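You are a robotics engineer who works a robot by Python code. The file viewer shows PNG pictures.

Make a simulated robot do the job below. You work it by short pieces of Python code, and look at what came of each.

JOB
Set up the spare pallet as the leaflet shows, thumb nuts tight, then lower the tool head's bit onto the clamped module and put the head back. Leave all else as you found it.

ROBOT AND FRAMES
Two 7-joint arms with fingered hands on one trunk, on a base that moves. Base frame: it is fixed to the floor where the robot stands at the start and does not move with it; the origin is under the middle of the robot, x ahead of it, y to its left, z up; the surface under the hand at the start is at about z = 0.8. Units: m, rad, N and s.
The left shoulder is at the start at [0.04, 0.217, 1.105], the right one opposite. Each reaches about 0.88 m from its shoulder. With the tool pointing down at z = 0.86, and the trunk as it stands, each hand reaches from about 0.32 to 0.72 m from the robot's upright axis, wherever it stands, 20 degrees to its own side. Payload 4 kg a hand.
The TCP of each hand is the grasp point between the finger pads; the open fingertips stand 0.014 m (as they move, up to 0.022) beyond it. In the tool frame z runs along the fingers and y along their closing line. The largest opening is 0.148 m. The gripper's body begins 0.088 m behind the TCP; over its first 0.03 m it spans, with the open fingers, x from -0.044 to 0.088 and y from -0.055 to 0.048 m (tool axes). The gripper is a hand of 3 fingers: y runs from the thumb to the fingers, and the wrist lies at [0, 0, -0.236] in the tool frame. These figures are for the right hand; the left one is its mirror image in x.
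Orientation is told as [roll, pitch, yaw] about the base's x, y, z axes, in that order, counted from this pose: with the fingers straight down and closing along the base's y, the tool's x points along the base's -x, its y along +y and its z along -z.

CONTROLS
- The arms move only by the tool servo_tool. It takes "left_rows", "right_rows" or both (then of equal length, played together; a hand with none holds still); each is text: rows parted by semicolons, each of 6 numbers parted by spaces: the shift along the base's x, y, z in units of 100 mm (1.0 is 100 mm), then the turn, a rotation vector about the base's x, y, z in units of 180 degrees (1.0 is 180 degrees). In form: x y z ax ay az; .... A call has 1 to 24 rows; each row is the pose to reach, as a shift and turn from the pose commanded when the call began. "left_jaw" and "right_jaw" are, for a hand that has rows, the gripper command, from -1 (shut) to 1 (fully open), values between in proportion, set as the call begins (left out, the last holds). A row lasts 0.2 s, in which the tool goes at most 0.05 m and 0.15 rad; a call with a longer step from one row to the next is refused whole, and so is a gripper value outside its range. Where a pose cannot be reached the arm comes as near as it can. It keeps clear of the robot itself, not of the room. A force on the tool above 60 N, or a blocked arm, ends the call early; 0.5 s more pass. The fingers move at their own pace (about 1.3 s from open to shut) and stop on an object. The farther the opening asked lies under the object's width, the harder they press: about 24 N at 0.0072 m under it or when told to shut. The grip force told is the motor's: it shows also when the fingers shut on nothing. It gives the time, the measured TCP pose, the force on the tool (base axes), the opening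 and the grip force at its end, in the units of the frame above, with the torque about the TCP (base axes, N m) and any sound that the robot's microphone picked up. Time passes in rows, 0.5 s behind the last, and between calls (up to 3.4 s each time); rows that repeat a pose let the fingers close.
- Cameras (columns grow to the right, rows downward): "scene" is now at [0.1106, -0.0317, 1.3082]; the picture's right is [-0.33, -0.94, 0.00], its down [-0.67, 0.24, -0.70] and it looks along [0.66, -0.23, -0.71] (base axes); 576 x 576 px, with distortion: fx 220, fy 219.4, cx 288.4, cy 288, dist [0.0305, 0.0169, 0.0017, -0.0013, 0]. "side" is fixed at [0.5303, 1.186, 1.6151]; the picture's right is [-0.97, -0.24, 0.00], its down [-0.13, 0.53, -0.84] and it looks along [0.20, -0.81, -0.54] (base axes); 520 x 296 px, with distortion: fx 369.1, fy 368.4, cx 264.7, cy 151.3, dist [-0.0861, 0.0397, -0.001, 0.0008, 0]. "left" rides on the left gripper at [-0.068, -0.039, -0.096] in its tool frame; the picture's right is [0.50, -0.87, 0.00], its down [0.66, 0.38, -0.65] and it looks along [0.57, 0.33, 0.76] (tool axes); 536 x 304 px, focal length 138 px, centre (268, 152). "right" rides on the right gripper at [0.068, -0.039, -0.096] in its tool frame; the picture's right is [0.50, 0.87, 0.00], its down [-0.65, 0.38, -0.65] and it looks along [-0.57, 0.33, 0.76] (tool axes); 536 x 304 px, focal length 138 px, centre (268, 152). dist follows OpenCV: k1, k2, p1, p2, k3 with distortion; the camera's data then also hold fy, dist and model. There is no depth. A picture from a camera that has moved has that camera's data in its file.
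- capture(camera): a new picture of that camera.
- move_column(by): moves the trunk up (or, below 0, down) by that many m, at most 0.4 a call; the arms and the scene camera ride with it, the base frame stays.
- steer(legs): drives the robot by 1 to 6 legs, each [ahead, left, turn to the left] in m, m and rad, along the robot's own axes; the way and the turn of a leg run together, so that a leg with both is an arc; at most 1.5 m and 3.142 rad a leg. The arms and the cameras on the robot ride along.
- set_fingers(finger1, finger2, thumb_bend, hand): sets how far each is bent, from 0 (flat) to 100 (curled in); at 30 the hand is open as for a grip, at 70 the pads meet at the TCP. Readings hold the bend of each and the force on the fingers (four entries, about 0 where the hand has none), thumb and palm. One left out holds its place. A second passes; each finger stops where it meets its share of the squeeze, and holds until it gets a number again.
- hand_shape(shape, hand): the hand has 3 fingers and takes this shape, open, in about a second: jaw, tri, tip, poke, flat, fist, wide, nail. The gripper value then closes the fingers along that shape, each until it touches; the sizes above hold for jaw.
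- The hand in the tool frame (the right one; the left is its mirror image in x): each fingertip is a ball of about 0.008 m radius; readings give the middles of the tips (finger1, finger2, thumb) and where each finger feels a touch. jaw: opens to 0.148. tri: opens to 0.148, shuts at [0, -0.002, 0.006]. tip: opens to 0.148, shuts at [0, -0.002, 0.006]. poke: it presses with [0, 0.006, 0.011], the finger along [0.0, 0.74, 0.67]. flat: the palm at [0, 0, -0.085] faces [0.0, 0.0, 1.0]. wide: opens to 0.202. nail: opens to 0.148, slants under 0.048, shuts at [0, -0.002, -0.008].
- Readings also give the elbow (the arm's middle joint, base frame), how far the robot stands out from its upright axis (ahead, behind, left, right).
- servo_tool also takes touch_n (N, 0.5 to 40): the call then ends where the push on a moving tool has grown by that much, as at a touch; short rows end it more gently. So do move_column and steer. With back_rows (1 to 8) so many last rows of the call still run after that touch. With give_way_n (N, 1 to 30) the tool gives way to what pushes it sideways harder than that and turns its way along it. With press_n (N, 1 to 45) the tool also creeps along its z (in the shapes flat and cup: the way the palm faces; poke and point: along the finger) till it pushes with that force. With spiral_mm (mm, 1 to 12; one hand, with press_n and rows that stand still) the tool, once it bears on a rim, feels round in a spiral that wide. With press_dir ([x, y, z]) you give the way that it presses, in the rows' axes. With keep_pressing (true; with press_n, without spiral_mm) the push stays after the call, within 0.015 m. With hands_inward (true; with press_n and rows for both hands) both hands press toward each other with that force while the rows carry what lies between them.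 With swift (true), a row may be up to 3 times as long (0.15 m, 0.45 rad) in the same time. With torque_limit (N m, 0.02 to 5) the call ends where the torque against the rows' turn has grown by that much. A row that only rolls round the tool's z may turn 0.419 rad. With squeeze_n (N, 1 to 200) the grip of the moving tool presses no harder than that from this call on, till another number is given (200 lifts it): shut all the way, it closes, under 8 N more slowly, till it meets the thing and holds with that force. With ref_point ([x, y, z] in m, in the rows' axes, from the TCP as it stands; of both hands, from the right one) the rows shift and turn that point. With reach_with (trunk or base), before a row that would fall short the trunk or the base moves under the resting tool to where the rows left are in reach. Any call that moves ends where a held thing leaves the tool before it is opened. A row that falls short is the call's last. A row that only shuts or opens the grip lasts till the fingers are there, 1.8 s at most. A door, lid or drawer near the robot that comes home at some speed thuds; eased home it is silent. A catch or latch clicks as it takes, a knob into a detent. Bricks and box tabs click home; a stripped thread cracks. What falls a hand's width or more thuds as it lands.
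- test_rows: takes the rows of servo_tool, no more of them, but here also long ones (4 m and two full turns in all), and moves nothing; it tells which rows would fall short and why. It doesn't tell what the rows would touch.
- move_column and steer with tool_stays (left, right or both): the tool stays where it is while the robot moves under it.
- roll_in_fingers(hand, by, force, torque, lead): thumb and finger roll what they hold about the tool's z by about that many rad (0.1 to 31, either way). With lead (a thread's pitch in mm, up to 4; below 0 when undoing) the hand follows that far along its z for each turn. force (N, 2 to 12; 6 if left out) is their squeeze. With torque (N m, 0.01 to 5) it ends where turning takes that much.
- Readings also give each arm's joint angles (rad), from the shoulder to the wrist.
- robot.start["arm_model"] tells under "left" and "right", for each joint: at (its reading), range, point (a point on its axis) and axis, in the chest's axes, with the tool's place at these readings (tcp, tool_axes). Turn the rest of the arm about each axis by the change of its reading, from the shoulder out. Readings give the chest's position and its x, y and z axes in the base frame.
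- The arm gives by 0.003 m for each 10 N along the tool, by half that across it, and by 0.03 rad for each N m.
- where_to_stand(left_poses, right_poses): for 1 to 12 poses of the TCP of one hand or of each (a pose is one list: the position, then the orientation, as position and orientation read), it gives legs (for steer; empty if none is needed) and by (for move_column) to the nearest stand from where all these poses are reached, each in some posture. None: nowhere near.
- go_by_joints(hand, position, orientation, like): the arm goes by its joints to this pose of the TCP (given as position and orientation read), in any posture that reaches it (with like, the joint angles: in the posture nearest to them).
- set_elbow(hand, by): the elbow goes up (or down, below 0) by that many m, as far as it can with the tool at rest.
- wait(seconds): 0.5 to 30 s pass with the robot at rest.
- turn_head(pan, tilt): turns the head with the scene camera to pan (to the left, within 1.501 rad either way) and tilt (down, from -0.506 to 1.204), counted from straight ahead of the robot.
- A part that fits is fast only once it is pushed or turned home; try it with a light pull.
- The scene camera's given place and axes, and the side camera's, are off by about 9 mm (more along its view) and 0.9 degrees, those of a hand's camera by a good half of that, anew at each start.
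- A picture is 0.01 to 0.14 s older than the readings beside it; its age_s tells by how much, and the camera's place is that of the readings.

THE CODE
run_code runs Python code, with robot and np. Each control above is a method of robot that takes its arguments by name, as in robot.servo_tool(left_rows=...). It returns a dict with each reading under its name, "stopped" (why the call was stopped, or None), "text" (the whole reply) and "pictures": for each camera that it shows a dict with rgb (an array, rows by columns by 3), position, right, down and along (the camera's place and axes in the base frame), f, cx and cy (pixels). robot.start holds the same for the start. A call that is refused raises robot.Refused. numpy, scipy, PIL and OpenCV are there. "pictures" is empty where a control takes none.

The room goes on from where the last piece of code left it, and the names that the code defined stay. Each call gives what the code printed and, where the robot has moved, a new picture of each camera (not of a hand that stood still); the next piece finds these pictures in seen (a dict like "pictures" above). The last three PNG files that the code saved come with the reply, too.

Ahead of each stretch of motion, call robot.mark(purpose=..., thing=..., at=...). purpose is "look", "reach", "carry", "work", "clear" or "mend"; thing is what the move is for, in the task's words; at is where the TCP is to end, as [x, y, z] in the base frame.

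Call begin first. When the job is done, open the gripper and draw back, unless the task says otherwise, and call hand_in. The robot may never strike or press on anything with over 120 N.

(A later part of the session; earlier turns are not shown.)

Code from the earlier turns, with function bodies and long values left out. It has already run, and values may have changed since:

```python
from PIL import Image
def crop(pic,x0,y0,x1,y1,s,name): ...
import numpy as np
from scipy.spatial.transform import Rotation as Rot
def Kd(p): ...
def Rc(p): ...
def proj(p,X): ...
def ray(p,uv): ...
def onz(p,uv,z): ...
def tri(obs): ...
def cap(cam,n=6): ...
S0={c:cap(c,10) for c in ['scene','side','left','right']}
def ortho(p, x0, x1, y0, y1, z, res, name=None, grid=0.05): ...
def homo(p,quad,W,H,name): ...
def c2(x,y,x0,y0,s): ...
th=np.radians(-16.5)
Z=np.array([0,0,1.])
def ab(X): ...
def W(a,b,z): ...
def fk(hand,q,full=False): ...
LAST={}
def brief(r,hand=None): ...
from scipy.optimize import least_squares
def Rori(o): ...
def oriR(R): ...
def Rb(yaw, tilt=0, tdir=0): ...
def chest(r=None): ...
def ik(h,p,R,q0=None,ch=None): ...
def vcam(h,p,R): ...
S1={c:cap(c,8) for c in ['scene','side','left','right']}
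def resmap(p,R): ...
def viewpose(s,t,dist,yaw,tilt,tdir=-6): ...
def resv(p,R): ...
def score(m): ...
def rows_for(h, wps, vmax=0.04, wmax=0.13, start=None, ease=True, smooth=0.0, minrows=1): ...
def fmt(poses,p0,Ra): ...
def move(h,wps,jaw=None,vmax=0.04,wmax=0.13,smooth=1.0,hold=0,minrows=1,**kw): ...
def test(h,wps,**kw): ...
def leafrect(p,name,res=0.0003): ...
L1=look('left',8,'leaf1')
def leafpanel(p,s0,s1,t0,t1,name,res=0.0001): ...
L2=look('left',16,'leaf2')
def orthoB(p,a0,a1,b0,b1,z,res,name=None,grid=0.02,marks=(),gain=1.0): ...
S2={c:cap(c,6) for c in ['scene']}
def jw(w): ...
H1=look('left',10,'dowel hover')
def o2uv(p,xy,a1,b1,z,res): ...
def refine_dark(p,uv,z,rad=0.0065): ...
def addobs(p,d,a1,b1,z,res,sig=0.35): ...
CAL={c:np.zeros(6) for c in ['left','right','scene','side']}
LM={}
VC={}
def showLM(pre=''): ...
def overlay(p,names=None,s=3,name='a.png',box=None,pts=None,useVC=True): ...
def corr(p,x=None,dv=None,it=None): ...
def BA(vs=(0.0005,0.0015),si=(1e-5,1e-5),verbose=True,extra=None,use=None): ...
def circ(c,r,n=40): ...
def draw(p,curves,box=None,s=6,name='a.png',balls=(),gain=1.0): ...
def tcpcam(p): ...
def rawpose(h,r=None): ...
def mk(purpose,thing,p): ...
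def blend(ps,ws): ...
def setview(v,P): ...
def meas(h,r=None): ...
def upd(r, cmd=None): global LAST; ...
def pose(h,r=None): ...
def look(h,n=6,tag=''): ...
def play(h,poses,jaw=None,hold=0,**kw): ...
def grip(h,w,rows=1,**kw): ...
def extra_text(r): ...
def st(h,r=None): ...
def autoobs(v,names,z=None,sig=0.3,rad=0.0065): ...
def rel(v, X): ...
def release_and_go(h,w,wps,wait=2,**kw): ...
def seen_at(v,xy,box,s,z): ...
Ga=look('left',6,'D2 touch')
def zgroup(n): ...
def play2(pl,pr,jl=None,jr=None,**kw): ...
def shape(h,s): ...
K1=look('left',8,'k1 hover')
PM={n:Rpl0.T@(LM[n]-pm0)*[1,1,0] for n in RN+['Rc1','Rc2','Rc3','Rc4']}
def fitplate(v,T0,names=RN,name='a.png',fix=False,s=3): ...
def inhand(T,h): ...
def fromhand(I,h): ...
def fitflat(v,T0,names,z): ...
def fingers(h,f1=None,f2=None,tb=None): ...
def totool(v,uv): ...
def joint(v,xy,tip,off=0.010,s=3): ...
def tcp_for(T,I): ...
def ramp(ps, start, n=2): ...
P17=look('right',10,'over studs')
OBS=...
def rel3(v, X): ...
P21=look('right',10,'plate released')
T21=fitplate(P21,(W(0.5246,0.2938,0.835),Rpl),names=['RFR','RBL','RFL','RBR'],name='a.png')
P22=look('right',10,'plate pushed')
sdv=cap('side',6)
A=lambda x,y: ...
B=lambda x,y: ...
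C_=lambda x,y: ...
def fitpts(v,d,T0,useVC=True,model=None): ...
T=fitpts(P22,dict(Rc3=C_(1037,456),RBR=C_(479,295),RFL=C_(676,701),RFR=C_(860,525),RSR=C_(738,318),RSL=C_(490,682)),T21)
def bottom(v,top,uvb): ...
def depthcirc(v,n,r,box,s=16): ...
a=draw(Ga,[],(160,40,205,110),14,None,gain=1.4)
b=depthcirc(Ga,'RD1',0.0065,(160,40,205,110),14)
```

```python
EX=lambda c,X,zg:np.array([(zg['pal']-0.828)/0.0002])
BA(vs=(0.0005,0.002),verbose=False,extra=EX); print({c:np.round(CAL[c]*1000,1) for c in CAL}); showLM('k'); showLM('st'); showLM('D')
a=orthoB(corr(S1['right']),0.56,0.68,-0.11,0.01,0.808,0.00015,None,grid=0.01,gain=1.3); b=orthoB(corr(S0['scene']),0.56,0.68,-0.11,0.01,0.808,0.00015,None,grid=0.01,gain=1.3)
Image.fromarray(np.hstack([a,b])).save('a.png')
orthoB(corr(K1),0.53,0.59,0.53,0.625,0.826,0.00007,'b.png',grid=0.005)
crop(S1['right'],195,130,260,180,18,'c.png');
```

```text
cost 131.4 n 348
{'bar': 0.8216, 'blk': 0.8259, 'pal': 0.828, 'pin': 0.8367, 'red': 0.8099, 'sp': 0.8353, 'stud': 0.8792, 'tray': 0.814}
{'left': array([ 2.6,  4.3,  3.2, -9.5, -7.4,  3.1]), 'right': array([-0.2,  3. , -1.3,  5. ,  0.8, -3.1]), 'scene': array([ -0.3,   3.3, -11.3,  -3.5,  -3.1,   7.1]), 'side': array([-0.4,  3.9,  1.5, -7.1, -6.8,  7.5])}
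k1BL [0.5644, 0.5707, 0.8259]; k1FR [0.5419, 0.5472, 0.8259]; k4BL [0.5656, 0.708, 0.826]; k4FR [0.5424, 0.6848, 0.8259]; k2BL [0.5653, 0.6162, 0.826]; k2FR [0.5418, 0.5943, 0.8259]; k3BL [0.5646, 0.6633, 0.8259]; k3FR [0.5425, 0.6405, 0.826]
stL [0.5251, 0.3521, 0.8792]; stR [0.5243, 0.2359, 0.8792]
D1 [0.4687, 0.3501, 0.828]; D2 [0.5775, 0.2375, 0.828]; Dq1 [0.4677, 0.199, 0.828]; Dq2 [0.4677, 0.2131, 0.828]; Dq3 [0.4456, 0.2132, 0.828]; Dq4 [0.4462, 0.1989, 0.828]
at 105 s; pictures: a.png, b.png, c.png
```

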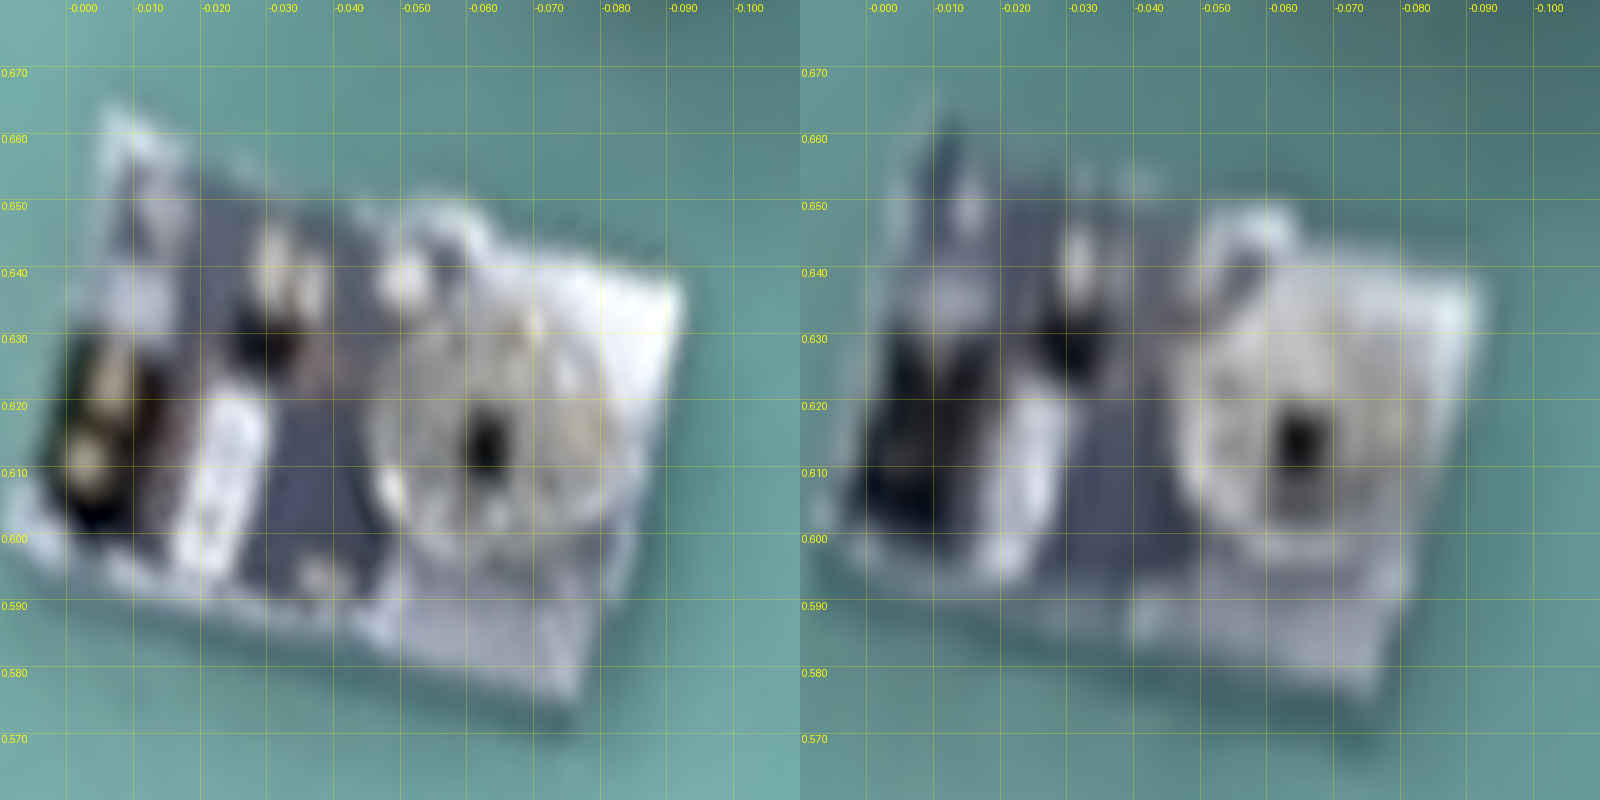

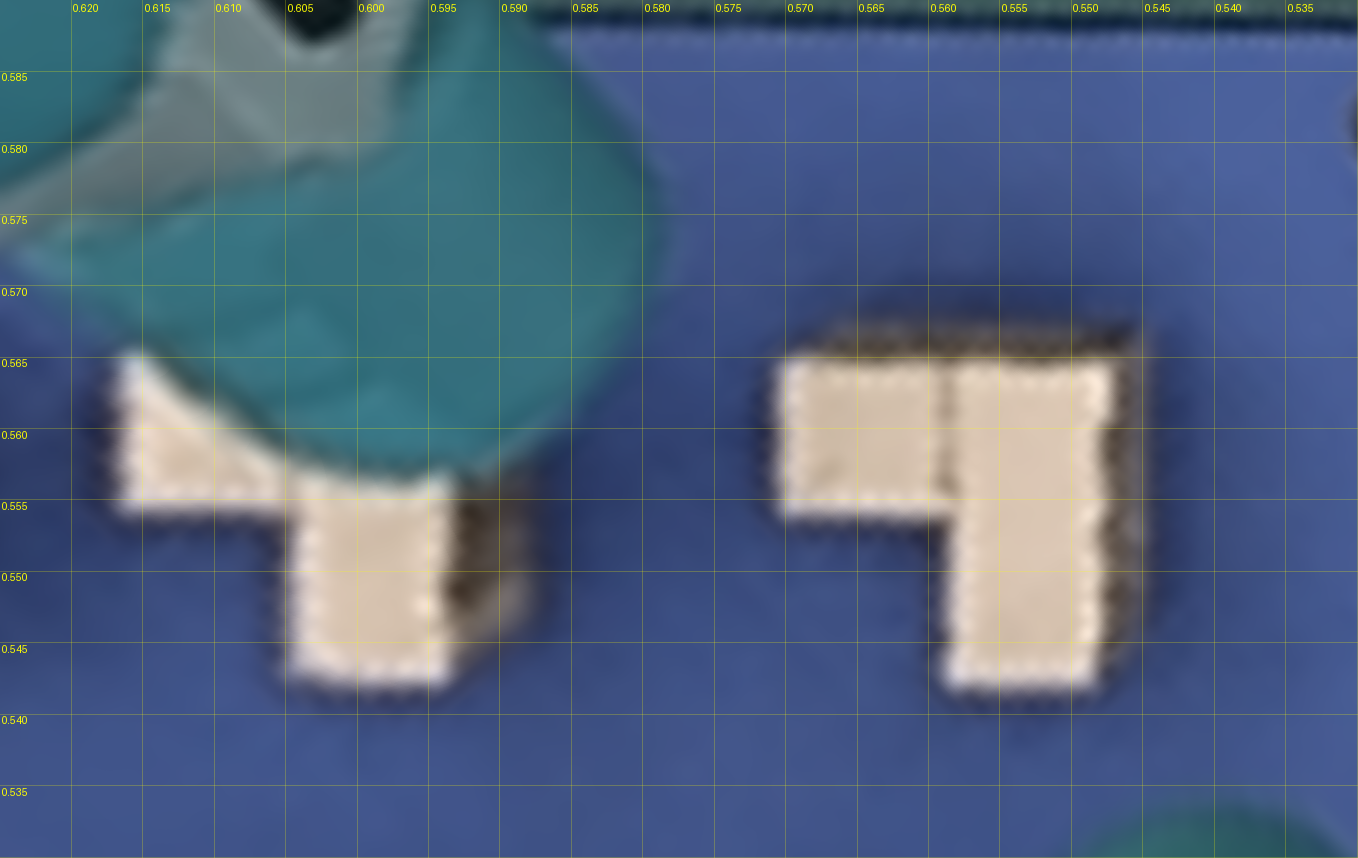

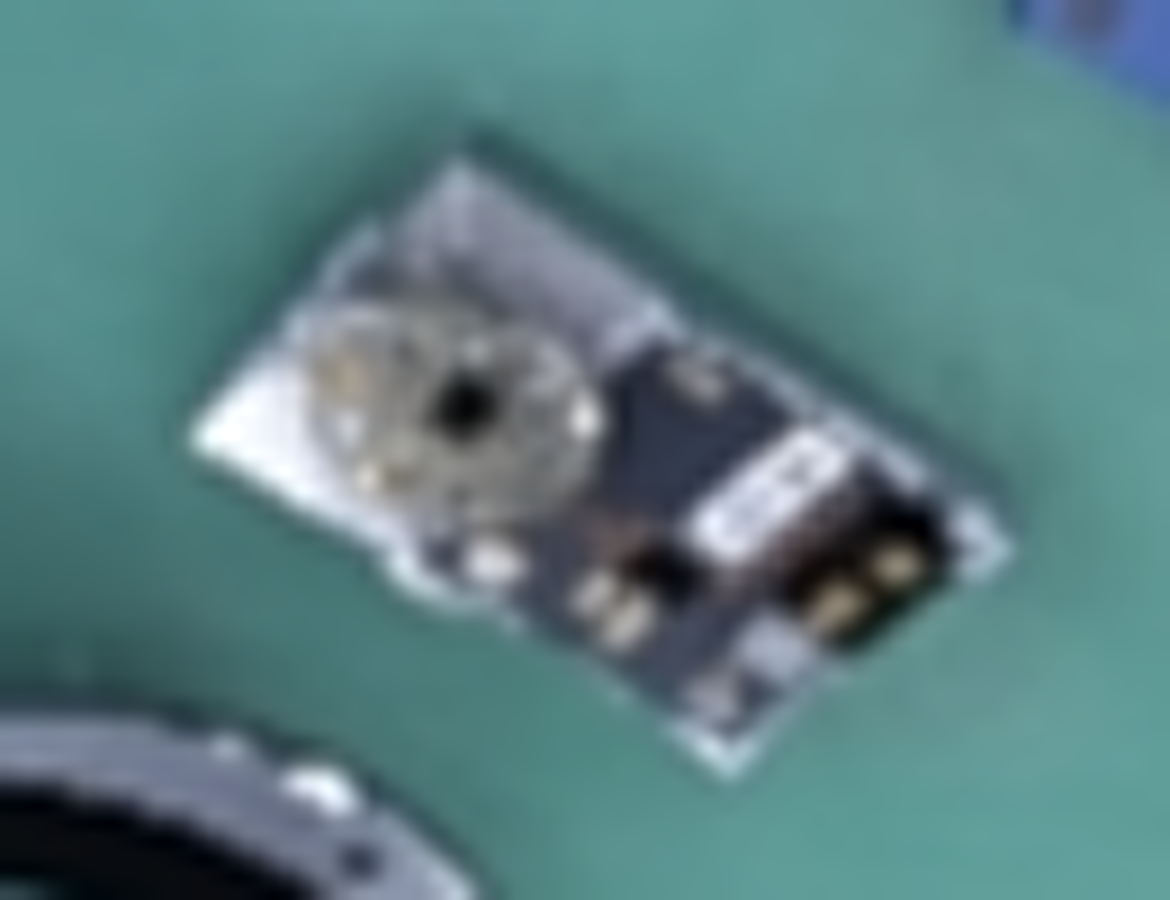

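```python
s0,s2,sd0=corr(S0['scene']),corr(S2['scene']),corr(S0['side'])
SD=cap('side',6); SD['hand']='side'
crop(S2['scene'],305,110,385,290,8,'a.png'); crop(SD,280,25,350,140,12,'b.png'); crop(S1['right'],160,160,250,275,11,'c.png')
E=lambda x,y:c2(x,y,250,20,7); F=lambda x,y:c2(x,y,250,105,6)
for n,a,b in [('orange top',(325,225),(320,322)),('button',(480,545),(180,747)),('cable top',(375,75),(330,85)),('nut1',(143,737),(112,803))]:
    X,e=tri([(sd0,E(*a)),(s0,F(*b))]); print(n,ab(X),e)
print('stand',ab(onz(sd0,E(420,722),0.806)),'nut2',ab(onz(s0,F(546,888),0.81)))
```

```text
orange top [ 0.8372 -0.0788  1.1145] [array([0. , 0.2]), array([ 0.1, -0.2])]
button [ 0.6915 -0.0005  0.9693] [array([0.1, 0.2]), array([ 0. , -0.2])]
cable top [ 0.8073 -0.0761  1.2093] [array([-0. ,  0.1]), array([ 0. , -0.1])]
nut1 [0.8912 0.0473 0.8097] [array([0., 0.]), array([ 0., -0.])]
stand [[ 0.7498 -0.0641  0.806 ]] nut2 [[ 0.7756 -0.2282  0.81  ]]
at 105 s; pictures: a.png, b.png, c.png
```

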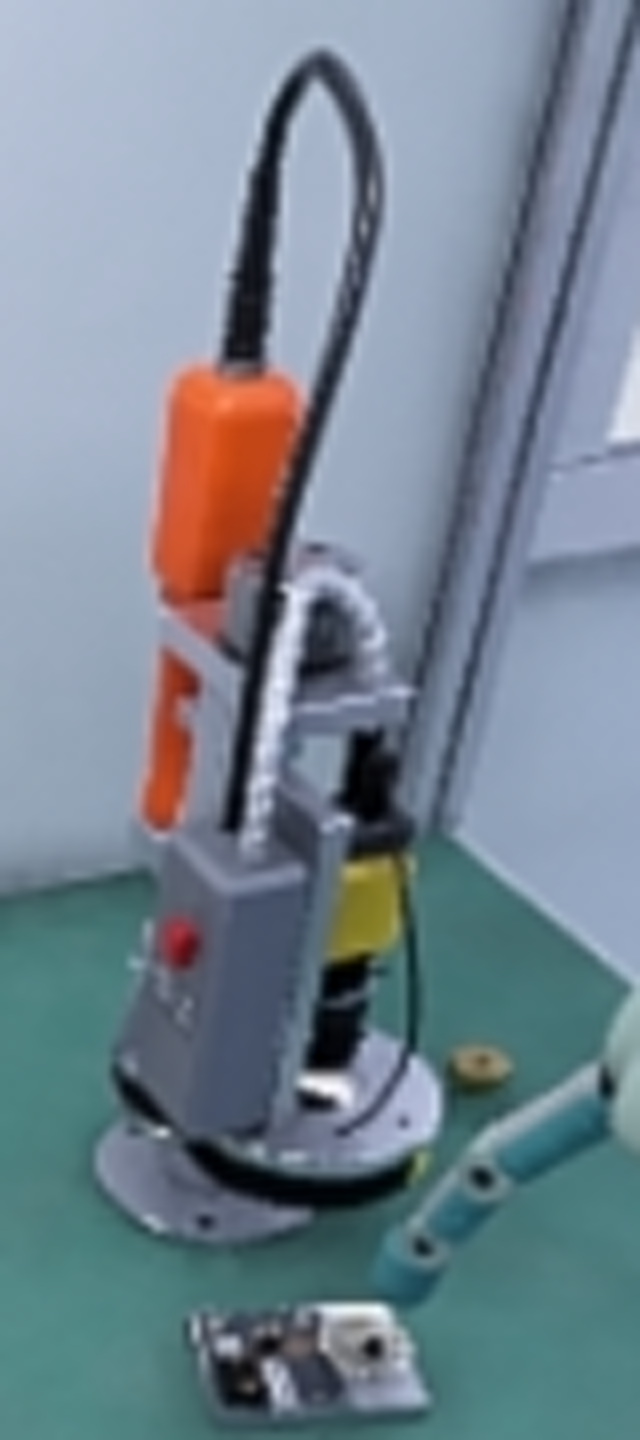

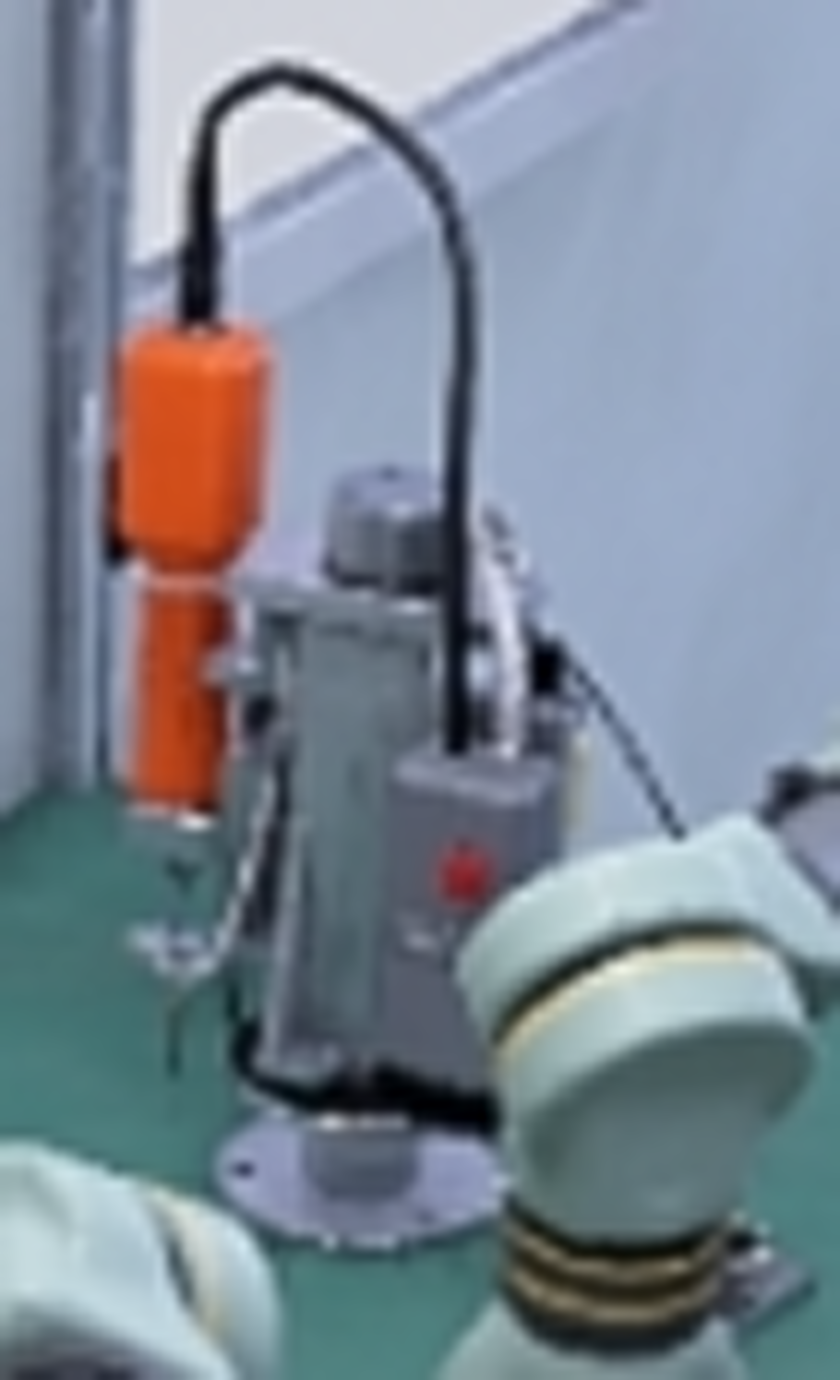

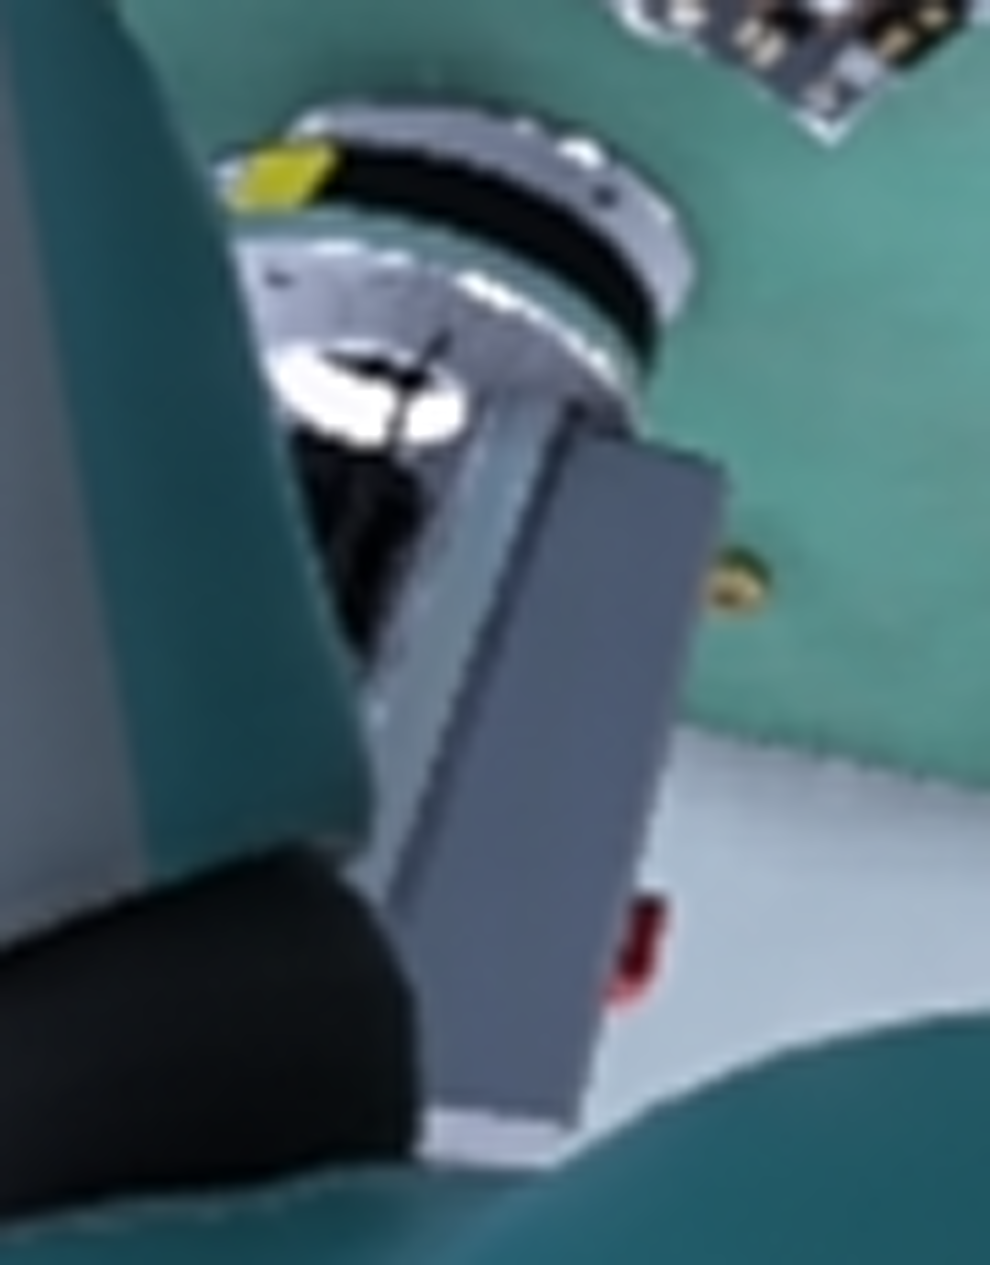

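```python
r1,r0,sd1=corr(S1['right']),corr(S0['right']),corr(SD)
G_=lambda x,y:c2(x,y,305,110,8); H_=lambda x,y:c2(x,y,160,160,11); I_=lambda x,y:c2(x,y,280,25,12); J_=lambda x,y:c2(x,y,170,140,7)
HD={}
for n,ob in dict(boxTFL=[(s2,G_(232,878)),(r1,H_(578,1135)),(sd1,I_(515,800))],boxBFL=[(s2,G_(198,1128)),(r1,H_(722,468)),(s0,F(200,893))],boxBFR=[(r1,H_(578,430)),(s0,F(268,897))],boxTBL=[(s2,G_(180,828)),(sd1,I_(392,765))],
   label=[(s2,G_(420,1165)),(r1,H_(285,175)),(s0,F(392,947)),(r0,J_(548,410))],ringc=[(s0,F(328,880)),(s2,G_(322,1088)),(r1,H_(370,393)),(r0,J_(533,515))],
   screw=[(s0,F(378,912)),(s2,G_(403,1120)),(r1,H_(275,278)),(r0,J_(547,465))],knob=[(sd1,I_(392,490)),(s2,G_(290,565)),(s0,F(295,500))],
   cablefront=[(sd0,E(612,555)),(s2,G_(418,1000))],topFR=[(s2,G_(415,692)),(s0,F(365,572))],basescrew=[(s2,G_(205,1221)),(r1,H_(605,195)),(sd1,I_(430,1215))]).items():
    X,e=tri(ob); HD[n]=X; print(n,ab(X),e)
orthoB(r1,0.60,0.80,-0.16,0.04,HD['screw'][2],0.00025,'a.png',grid=0.01); orthoB(s0,0.60,0.80,-0.16,0.04,HD['screw'][2],0.00025,'b.png',grid=0.01);
```

```text
boxTFL [ 0.6772 -0.0085  0.9987] [array([-0.8,  0.9]), array([-1.4,  1.2]), array([ 0.2, -0.2])]
boxBFL [ 0.6737 -0.01    0.8919] [array([-0.3,  0.8]), array([0. , 1.2]), array([0.7, 0. ])]
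boxBFR [ 0.6596 -0.0424  0.8978] [array([-0.3,  0.2]), array([-0.1,  0.1])]
boxTBL [ 0.7264 -0.0154  0.9966] [array([ 0. , -0.2]), array([0. , 0.2])]
label [ 0.6559 -0.1088  0.8653] [array([ 0.1, -0.4]), array([-0.1, -0.2]), array([-0.2, -0.2]), array([ 0.3, -0.6])]
ringc [ 0.6948 -0.0796  0.8824] [array([ 0.4, -0.1]), array([-0.4,  0.4]), array([-0.4,  0.1]), array([0.3, 0.2])]
screw [ 0.6638 -0.1016  0.8823] [array([-0.1,  0.1]), array([0.1, 0.2]), array([0.1, 0.2]), array([-0.2,  0.1])]
knob [ 0.7512 -0.0612  1.0718] [array([0.2, 1.1]), array([-0. ,  1.4]), array([ 0.4, -3.2])]
cablefront [ 0.6384 -0.0734  0.953 ] [array([-0.3, -1.5]), array([-0.4,  2.2])]
topFR [ 0.7015 -0.0886  1.0475] [array([ 0. , -0.6]), array([-0.1,  0.6])]
basescrew [ 0.7135 -0.0477  0.807 ] [array([ 0.2, -0. ]), array([-0.1,  0.5]), array([0. , 0.3])]
at 105 s; pictures: a.png, b.png
```

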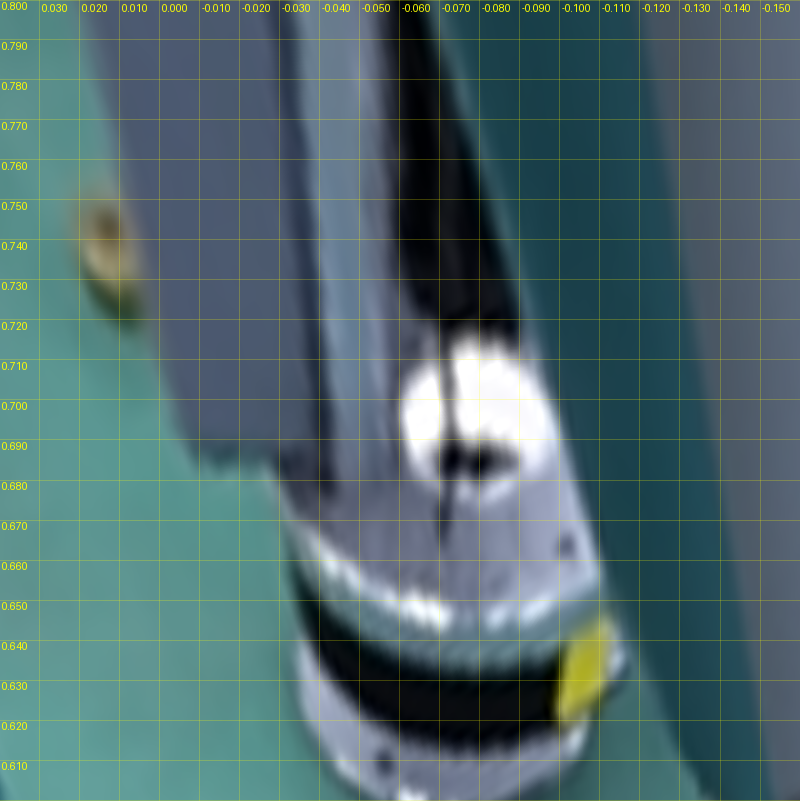

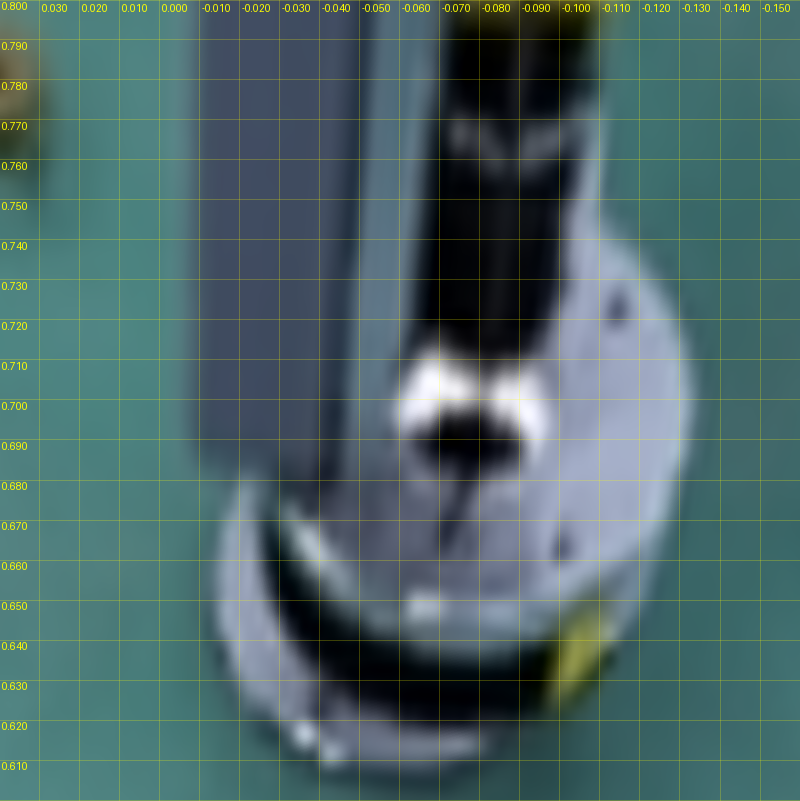

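```python
ZT=0.814; ZP=0.8372
TY=-0.45
def rot2(deg): return Rot.from_euler('z',th+np.radians(deg)).as_matrix()
IC=[W(0.5538+0.0003*i,0.5587+0.04595*i,0) for i in range(4)]
def blockgrasp(ic,delta=0):
    off=np.array([0.0028,-0.0028,0]) if delta==0 else np.array([-0.0002,-0.0036,0])
    return ic*[1,1,0]+rot2(TY)@off+(ZT+0.0153)*Z,Rb(-15+TY+delta)
ic=rel3(K1,IC[0]+0.826*Z)
pg,Rg=blockgrasp(ic); print(ab(pg))
p0,Rq=pose('right'); pw=W(0.58,0.025,0.885)
pr=rows_for('right',[(p0+0.075*Z,Rq),(W(0.55,0.16,0.94),Rb(40)),(pw+0.03*Z,Rb(-10)),(pw+0.008*Z,Rb(-15))],smooth=1.0)
pl=[pose('left')]*max(0,len(pr)-6)+rows_for('left',[(pg+0.025*Z,Rg),(pg+0.014*Z,Rg)],vmax=0.01,smooth=0.3)
mk('reach','corner block 1',pg)
r=play2(pl,pr,jl=jw(0.031),jr=-0.7); st('left',r); st('right')
M1=look('right',12,'module wait'); crop(M1,0,0,536,304,3,'a.png')
K2=look('left',8,'k1 pre')
def Lshape(ic,R,z): return np.array([ic*[1,1,0]+R@np.array([a,b,0])+z*Z for a,b in [(0,0),(0,.0118),(.011,.0118),(.011,-.011),(-.0118,-.011),(-.0118,0),(0,0)]])
draw(K2,[Lshape(ic,rot2(TY),0.826),Lshape(ic,rot2(TY),ZT)],(215,90,320,165),12,'b.png');
```

```text
[0.5568 0.5562 0.8293]
left abz [0.5575 0.5564 0.8435] rpy [  0.04   0.05 -15.45] F [-0.3  0.2  0.1] M [-0.06  0.01  0.01] w 0.0311 g 0.0 ff [0.1, 0.0, 0.1, 0.0, 0.1, 0.0] q7 -1.271 t 109.4 | None
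right abz [0.5796 0.025  0.8787] rpy [  0.57   0.04 -14.93] F [ 0.6 -0.7  0.2] M [ 0.02 -0.01  0.  ] w 0.0298 g 0.0 ff [0.0, 0.0, 0.0, 0.0, 0.1, 0.0] q7 1.838 t 109.4 | None
at 109 s; pictures: scene, right, left, side, a.png, b.png
```

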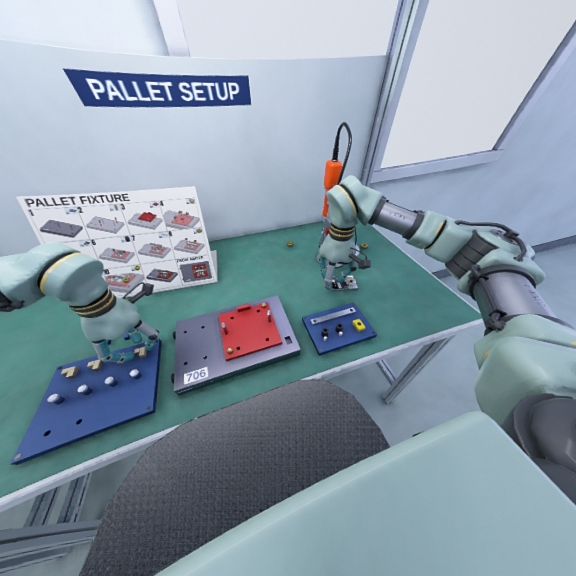

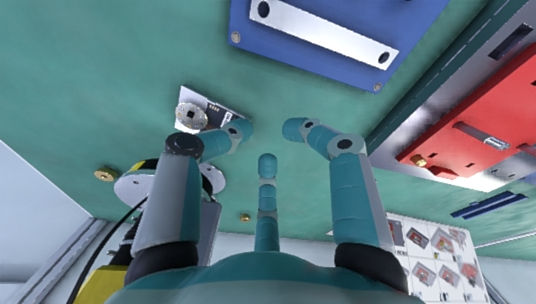

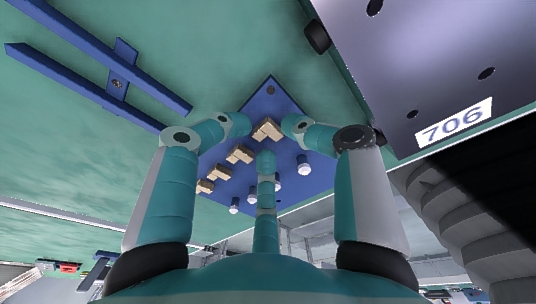

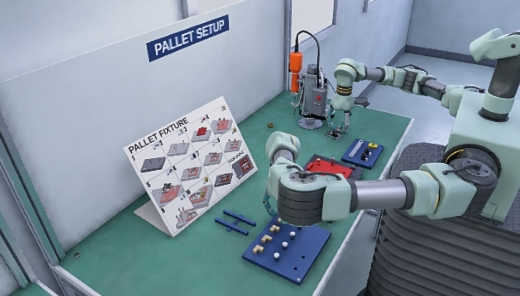

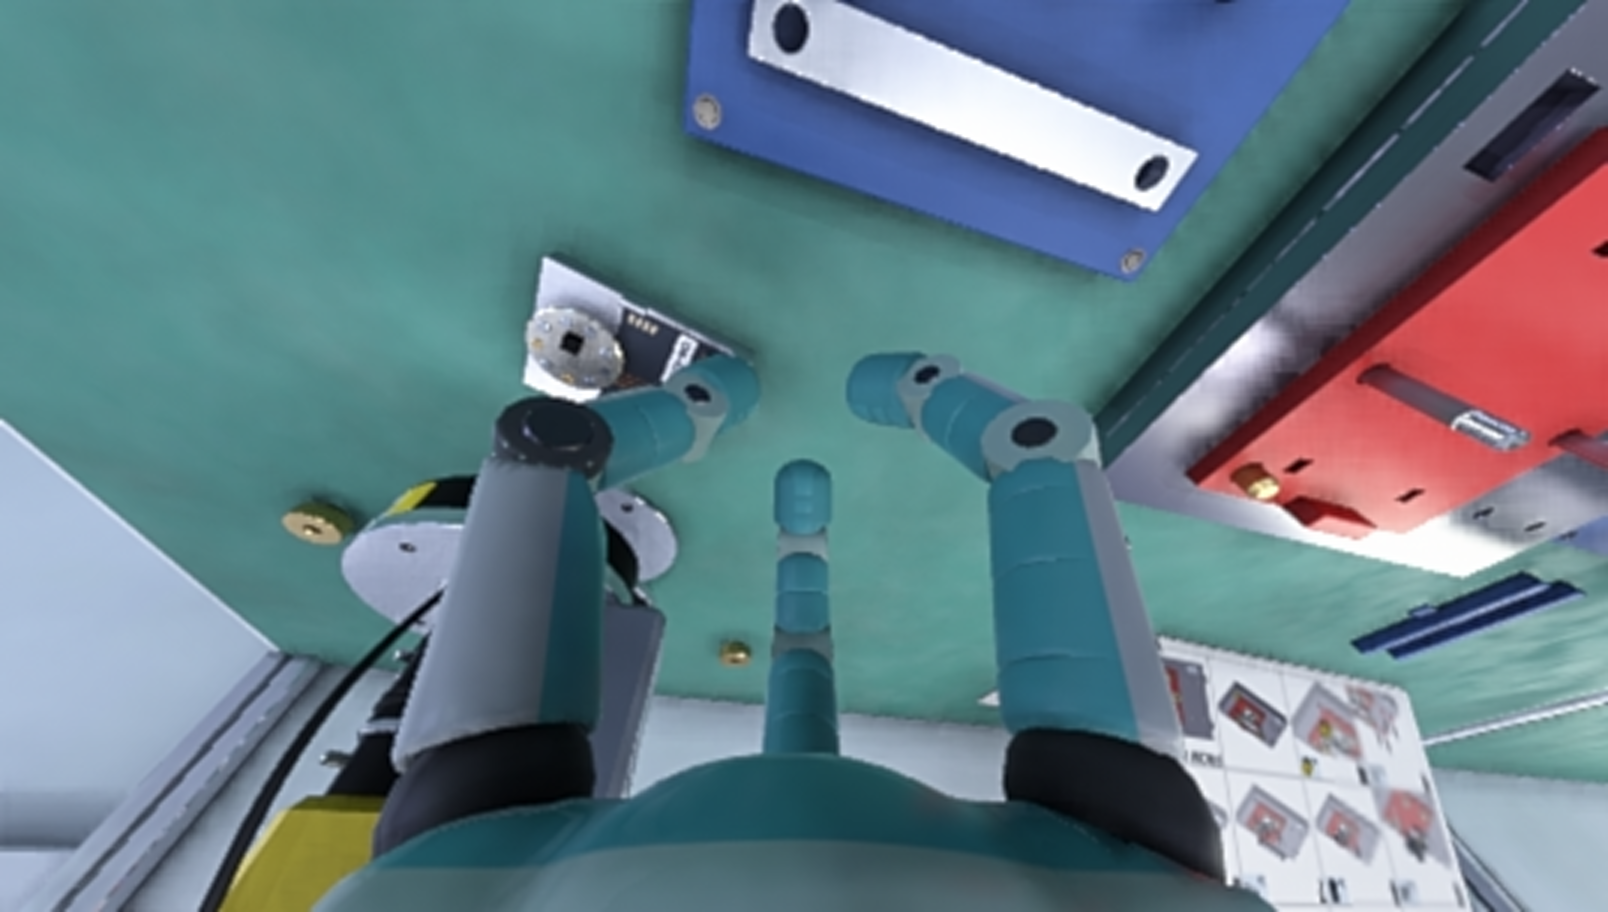

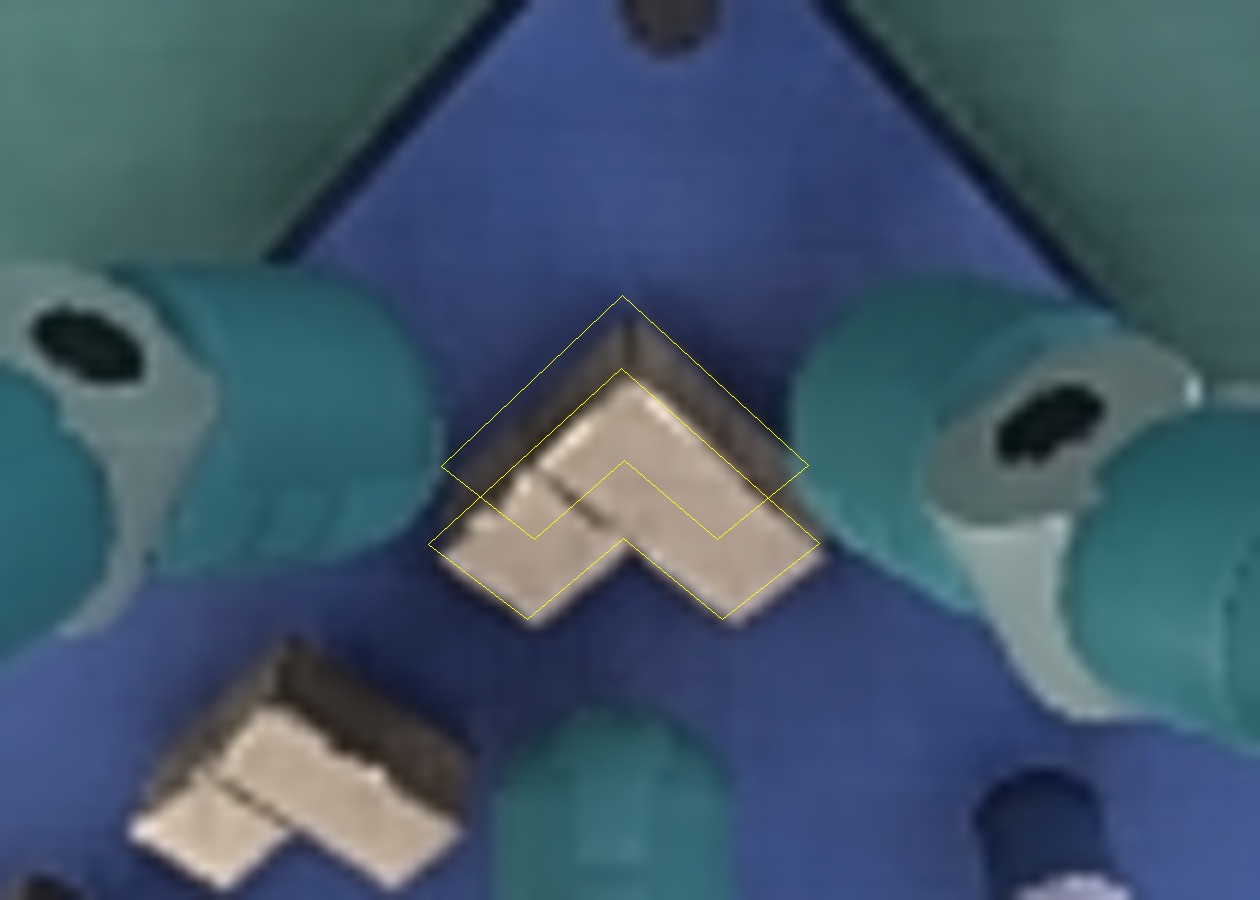

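```python
from scipy.optimize import minimize
from scipy.ndimage import map_coordinates
LP=np.array([(0,0),(0,.0118),(.011,.0118),(.011,-.011),(-.0118,-.011),(-.0118,0)])
def edgefit(v,poly,p,R,chan=None,free=(0,1,5),useVC=False,dd=0.0007,sign=1,rng=0.002):
    # fit a flat polygon's outline (bright inside if sign=1); free: indices of (dx,dy,dz,rx,ry,rz) in its own axes
    q=corr(v) if useVC else corr(v,None,np.zeros(6)); im=v['rgb'].astype(float); im=im@np.array(chan if chan is not None else [1,0,0.])
    pts=[];ns=[]; area=0.5*np.sum(poly[:,0]*np.roll(poly[:,1],-1)-poly[:,1]*np.roll(poly[:,0],-1))
    for a,b in zip(poly,np.roll(poly,-1,0)):
        L=np.linalg.norm(b-a); n=max(1,int(L/0.0008)); e=(b-a)/L
        for k in (np.arange(n)+.5)/n: pts.append(a+(b-a)*k); ns.append(np.sign(area)*np.array([e[1],-e[0]]))
    pts=np.c_[np.array(pts),np.zeros(len(pts))]; ns=np.c_[np.array(ns),np.zeros(len(ns))]
    def T(x):
        y=np.zeros(6); y[list(free)]=x; return p+R@y[:3]*1e-3,R@Rot.from_rotvec(np.radians(y[3:])).as_matrix()
    def sc(x):
        pp,RR=T(x); ui=proj(q,pp+(pts-dd*ns)@RR.T); uo=proj(q,pp+(pts+dd*ns)@RR.T)
        d=map_coordinates(im,ui[:,::-1].T,order=1)-map_coordinates(im,uo[:,::-1].T,order=1)
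        return -np.mean(np.tanh(sign*d/80) if sign else np.tanh(np.abs(d)/80))
    g=np.arange(-rng*1e3,rng*1e3+.01,0.5); best=min(([i,j]+[0]*(len(free)-2) for i in g for j in g),key=sc)
    s=minimize(sc,best,method='Nelder-Mead',options=dict(initial_simplex=np.array(best)+np.vstack([np.zeros(len(free)),np.eye(len(free))*0.7]),xatol=0.01,fatol=1e-5))
    pp,RR=T(s.x); print('edgefit d',s.x.round(2),'score',round(-s.fun,2),ab(pp),'yaw',np.degrees(np.arctan2(RR[1,0],RR[0,0])-th).round(2)); return pp,RR
def cmdpose(h):
    p,R=pose(h); f=LAST[h+'_force'][2]
    return (p-0.00052*f*Z,R) if f>2.5 else (p,R)
def play(h,poses,jaw=None,hold=0,rel0=False,**kw):
    poses=list(poses)+[poses[-1]]*hold; p0,Ra=pose(h) if rel0 else cmdpose(h); i=0
    while i<len(poses):
        ch=poses[i:i+24]; args={h+'_rows':fmt(ch,p0,Ra)}
        if jaw is not None and i==0: args[h+'_jaw']=float(jaw)
        r=robot.servo_tool(**args,**kw)
        free=not r['stopped'] and not any(k in kw for k in ['press_n','give_way_n','ref_point'])
        if r['stopped'] or i+24>=len(poses): upd(r,{h:ch[-1]}) if free else upd(r,None)
        if r['stopped']: break
        p0,Ra=ch[-1]; i+=24
    return r
def grip(h,w,rows=1,**kw): return play(h,[pose(h)]*rows,jaw=jw(w),rel0=True,**kw)
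def press(h,n,rows=4,**kw): return play(h,[pose(h)]*rows,rel0=True,press_n=n,**kw)
ZB=ZT+0.0117
Tb=edgefit(K2,LP,ic*[1,1,0]+ZB*Z,rot2(TY))
pg,Rg=blockgrasp(Tb[0])
r=move('left',[(pg,Rg)],vmax=0.008); st('left',r)
r=grip('left',0); st('left',r); print(LAST['left_fingertips'],LAST.get('left_touch'))
K3=look('left',8,'k1 gripped'); Tb3=edgefit(K3,LP,Tb[0],Tb[1])
draw(K3,[Lshape(Tb3[0],Tb3[1],ZB)],(215,105,320,180),12,'b.png');
```

```text
edgefit d [-1.24  0.26 -0.29] score 0.78 [0.5527 0.5593 0.8257] yaw -0.74
left abz [0.5576 0.5558 0.8288] rpy [  0.08   0.03 -15.38] F [-0.1 -0.2  1.1] M [-0.02  0.02  0.02] w 0.0311 g 0.0 ff [0.8, 0.1, 0.0, 0.0, 0.0, 0.0] q7 -1.255 t 110.5 | None
left abz [0.5575 0.5556 0.8291] rpy [  0.07   0.05 -15.38] F [-0.6 -1.3  3.6] M [-0.03  0.    0.03] w 0.0127 g 4.0 ff [1.4, 1.2, 0.0, 0.0, 2.9, 0.1] q7 -1.257 t 111.4 | None
[[-0.0134, 0.0074, 0.0057], [0.0129, 0.008, 0.0057], [0.0002, -0.014, 0.0067]] [[-0.0093, 0.0061, 0.0102], [0.0115, 0.0029, 0.0104], [0.0, -0.0128, 0.012]]
edgefit d [ 1.76 -0.1  -0.25] score 0.77 [0.5545 0.5592 0.8257] yaw -0.99
at 111 s; pictures: scene, left, side, b.png
```

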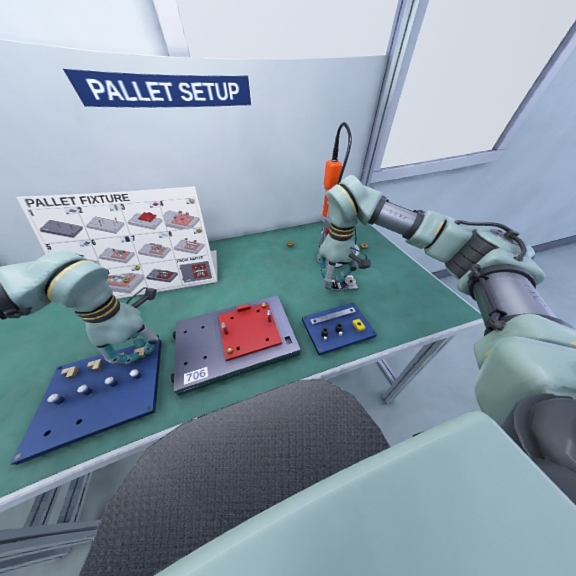

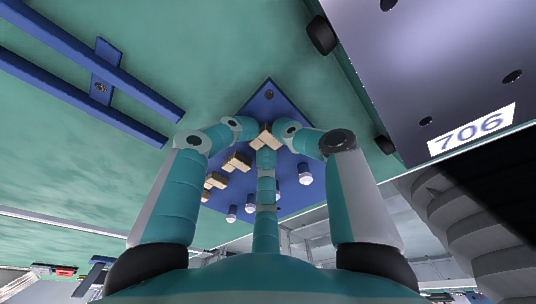

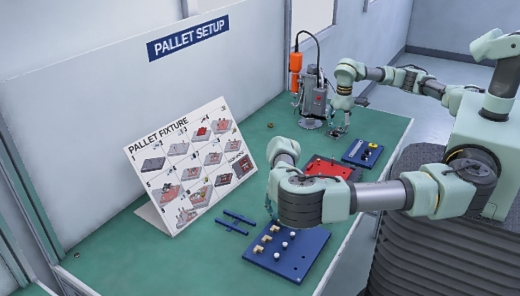

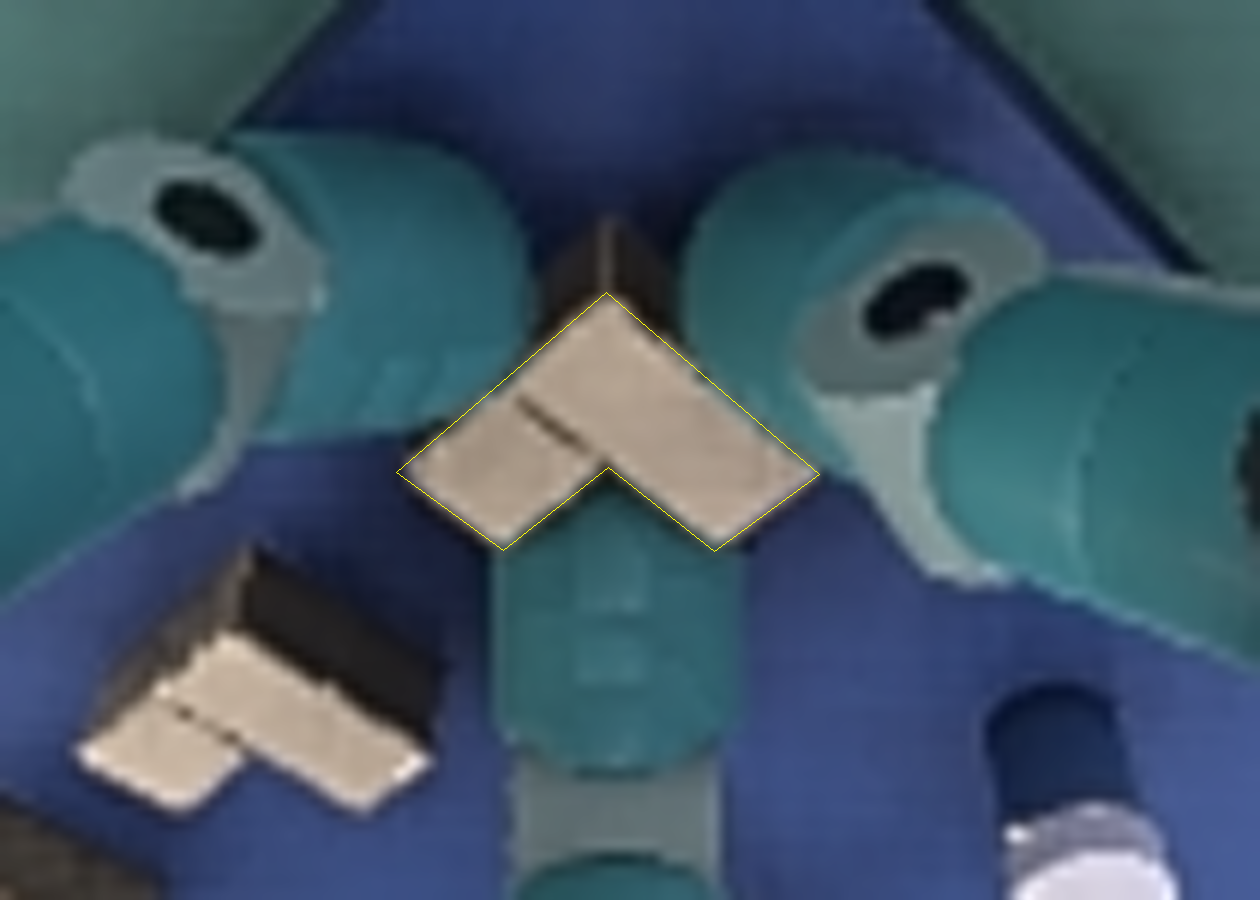

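```python
r=upd(robot.wait(seconds=0.5),{}); st('left',r); print(LAST['left_fingertips'],LAST.get('left_touch'))
K3=look('left',8,'k1 gripped'); Tb3=edgefit(K3,LP,Tb3[0],Tb3[1]); Ib=inhand(Tb3,'left'); print(Ib[0])
draw(K3,[Lshape(Tb3[0],Tb3[1],ZB)],(215,105,320,180),12,'b.png');
```

```text
left abz [0.5573 0.5558 0.8287] rpy [  0.09   0.07 -15.4 ] F [ 0.  -2.3  0.4] M [ 0.01  0.01 -0.02] w 0.0153 g 23.3 ff [18.7, 20.5, 0.0, 0.0, 20.0, 0.2] q7 -1.255 t 111.9 | None
[[-0.011, 0.0055, 0.0036], [0.0113, 0.0062, 0.0038], [-0.0008, -0.0113, 0.0046]] [[-0.006, 0.0057, 0.0041], [0.008, 0.0036, 0.0048], [0.0013, -0.0077, 0.0037]]
edgefit d [-1.22  1.78 -3.54] score 0.45 [0.5533 0.561  0.8257] yaw -4.53
[0.00523955 0.00387439 0.00302814]
at 112 s; pictures: scene, side, b.png
```

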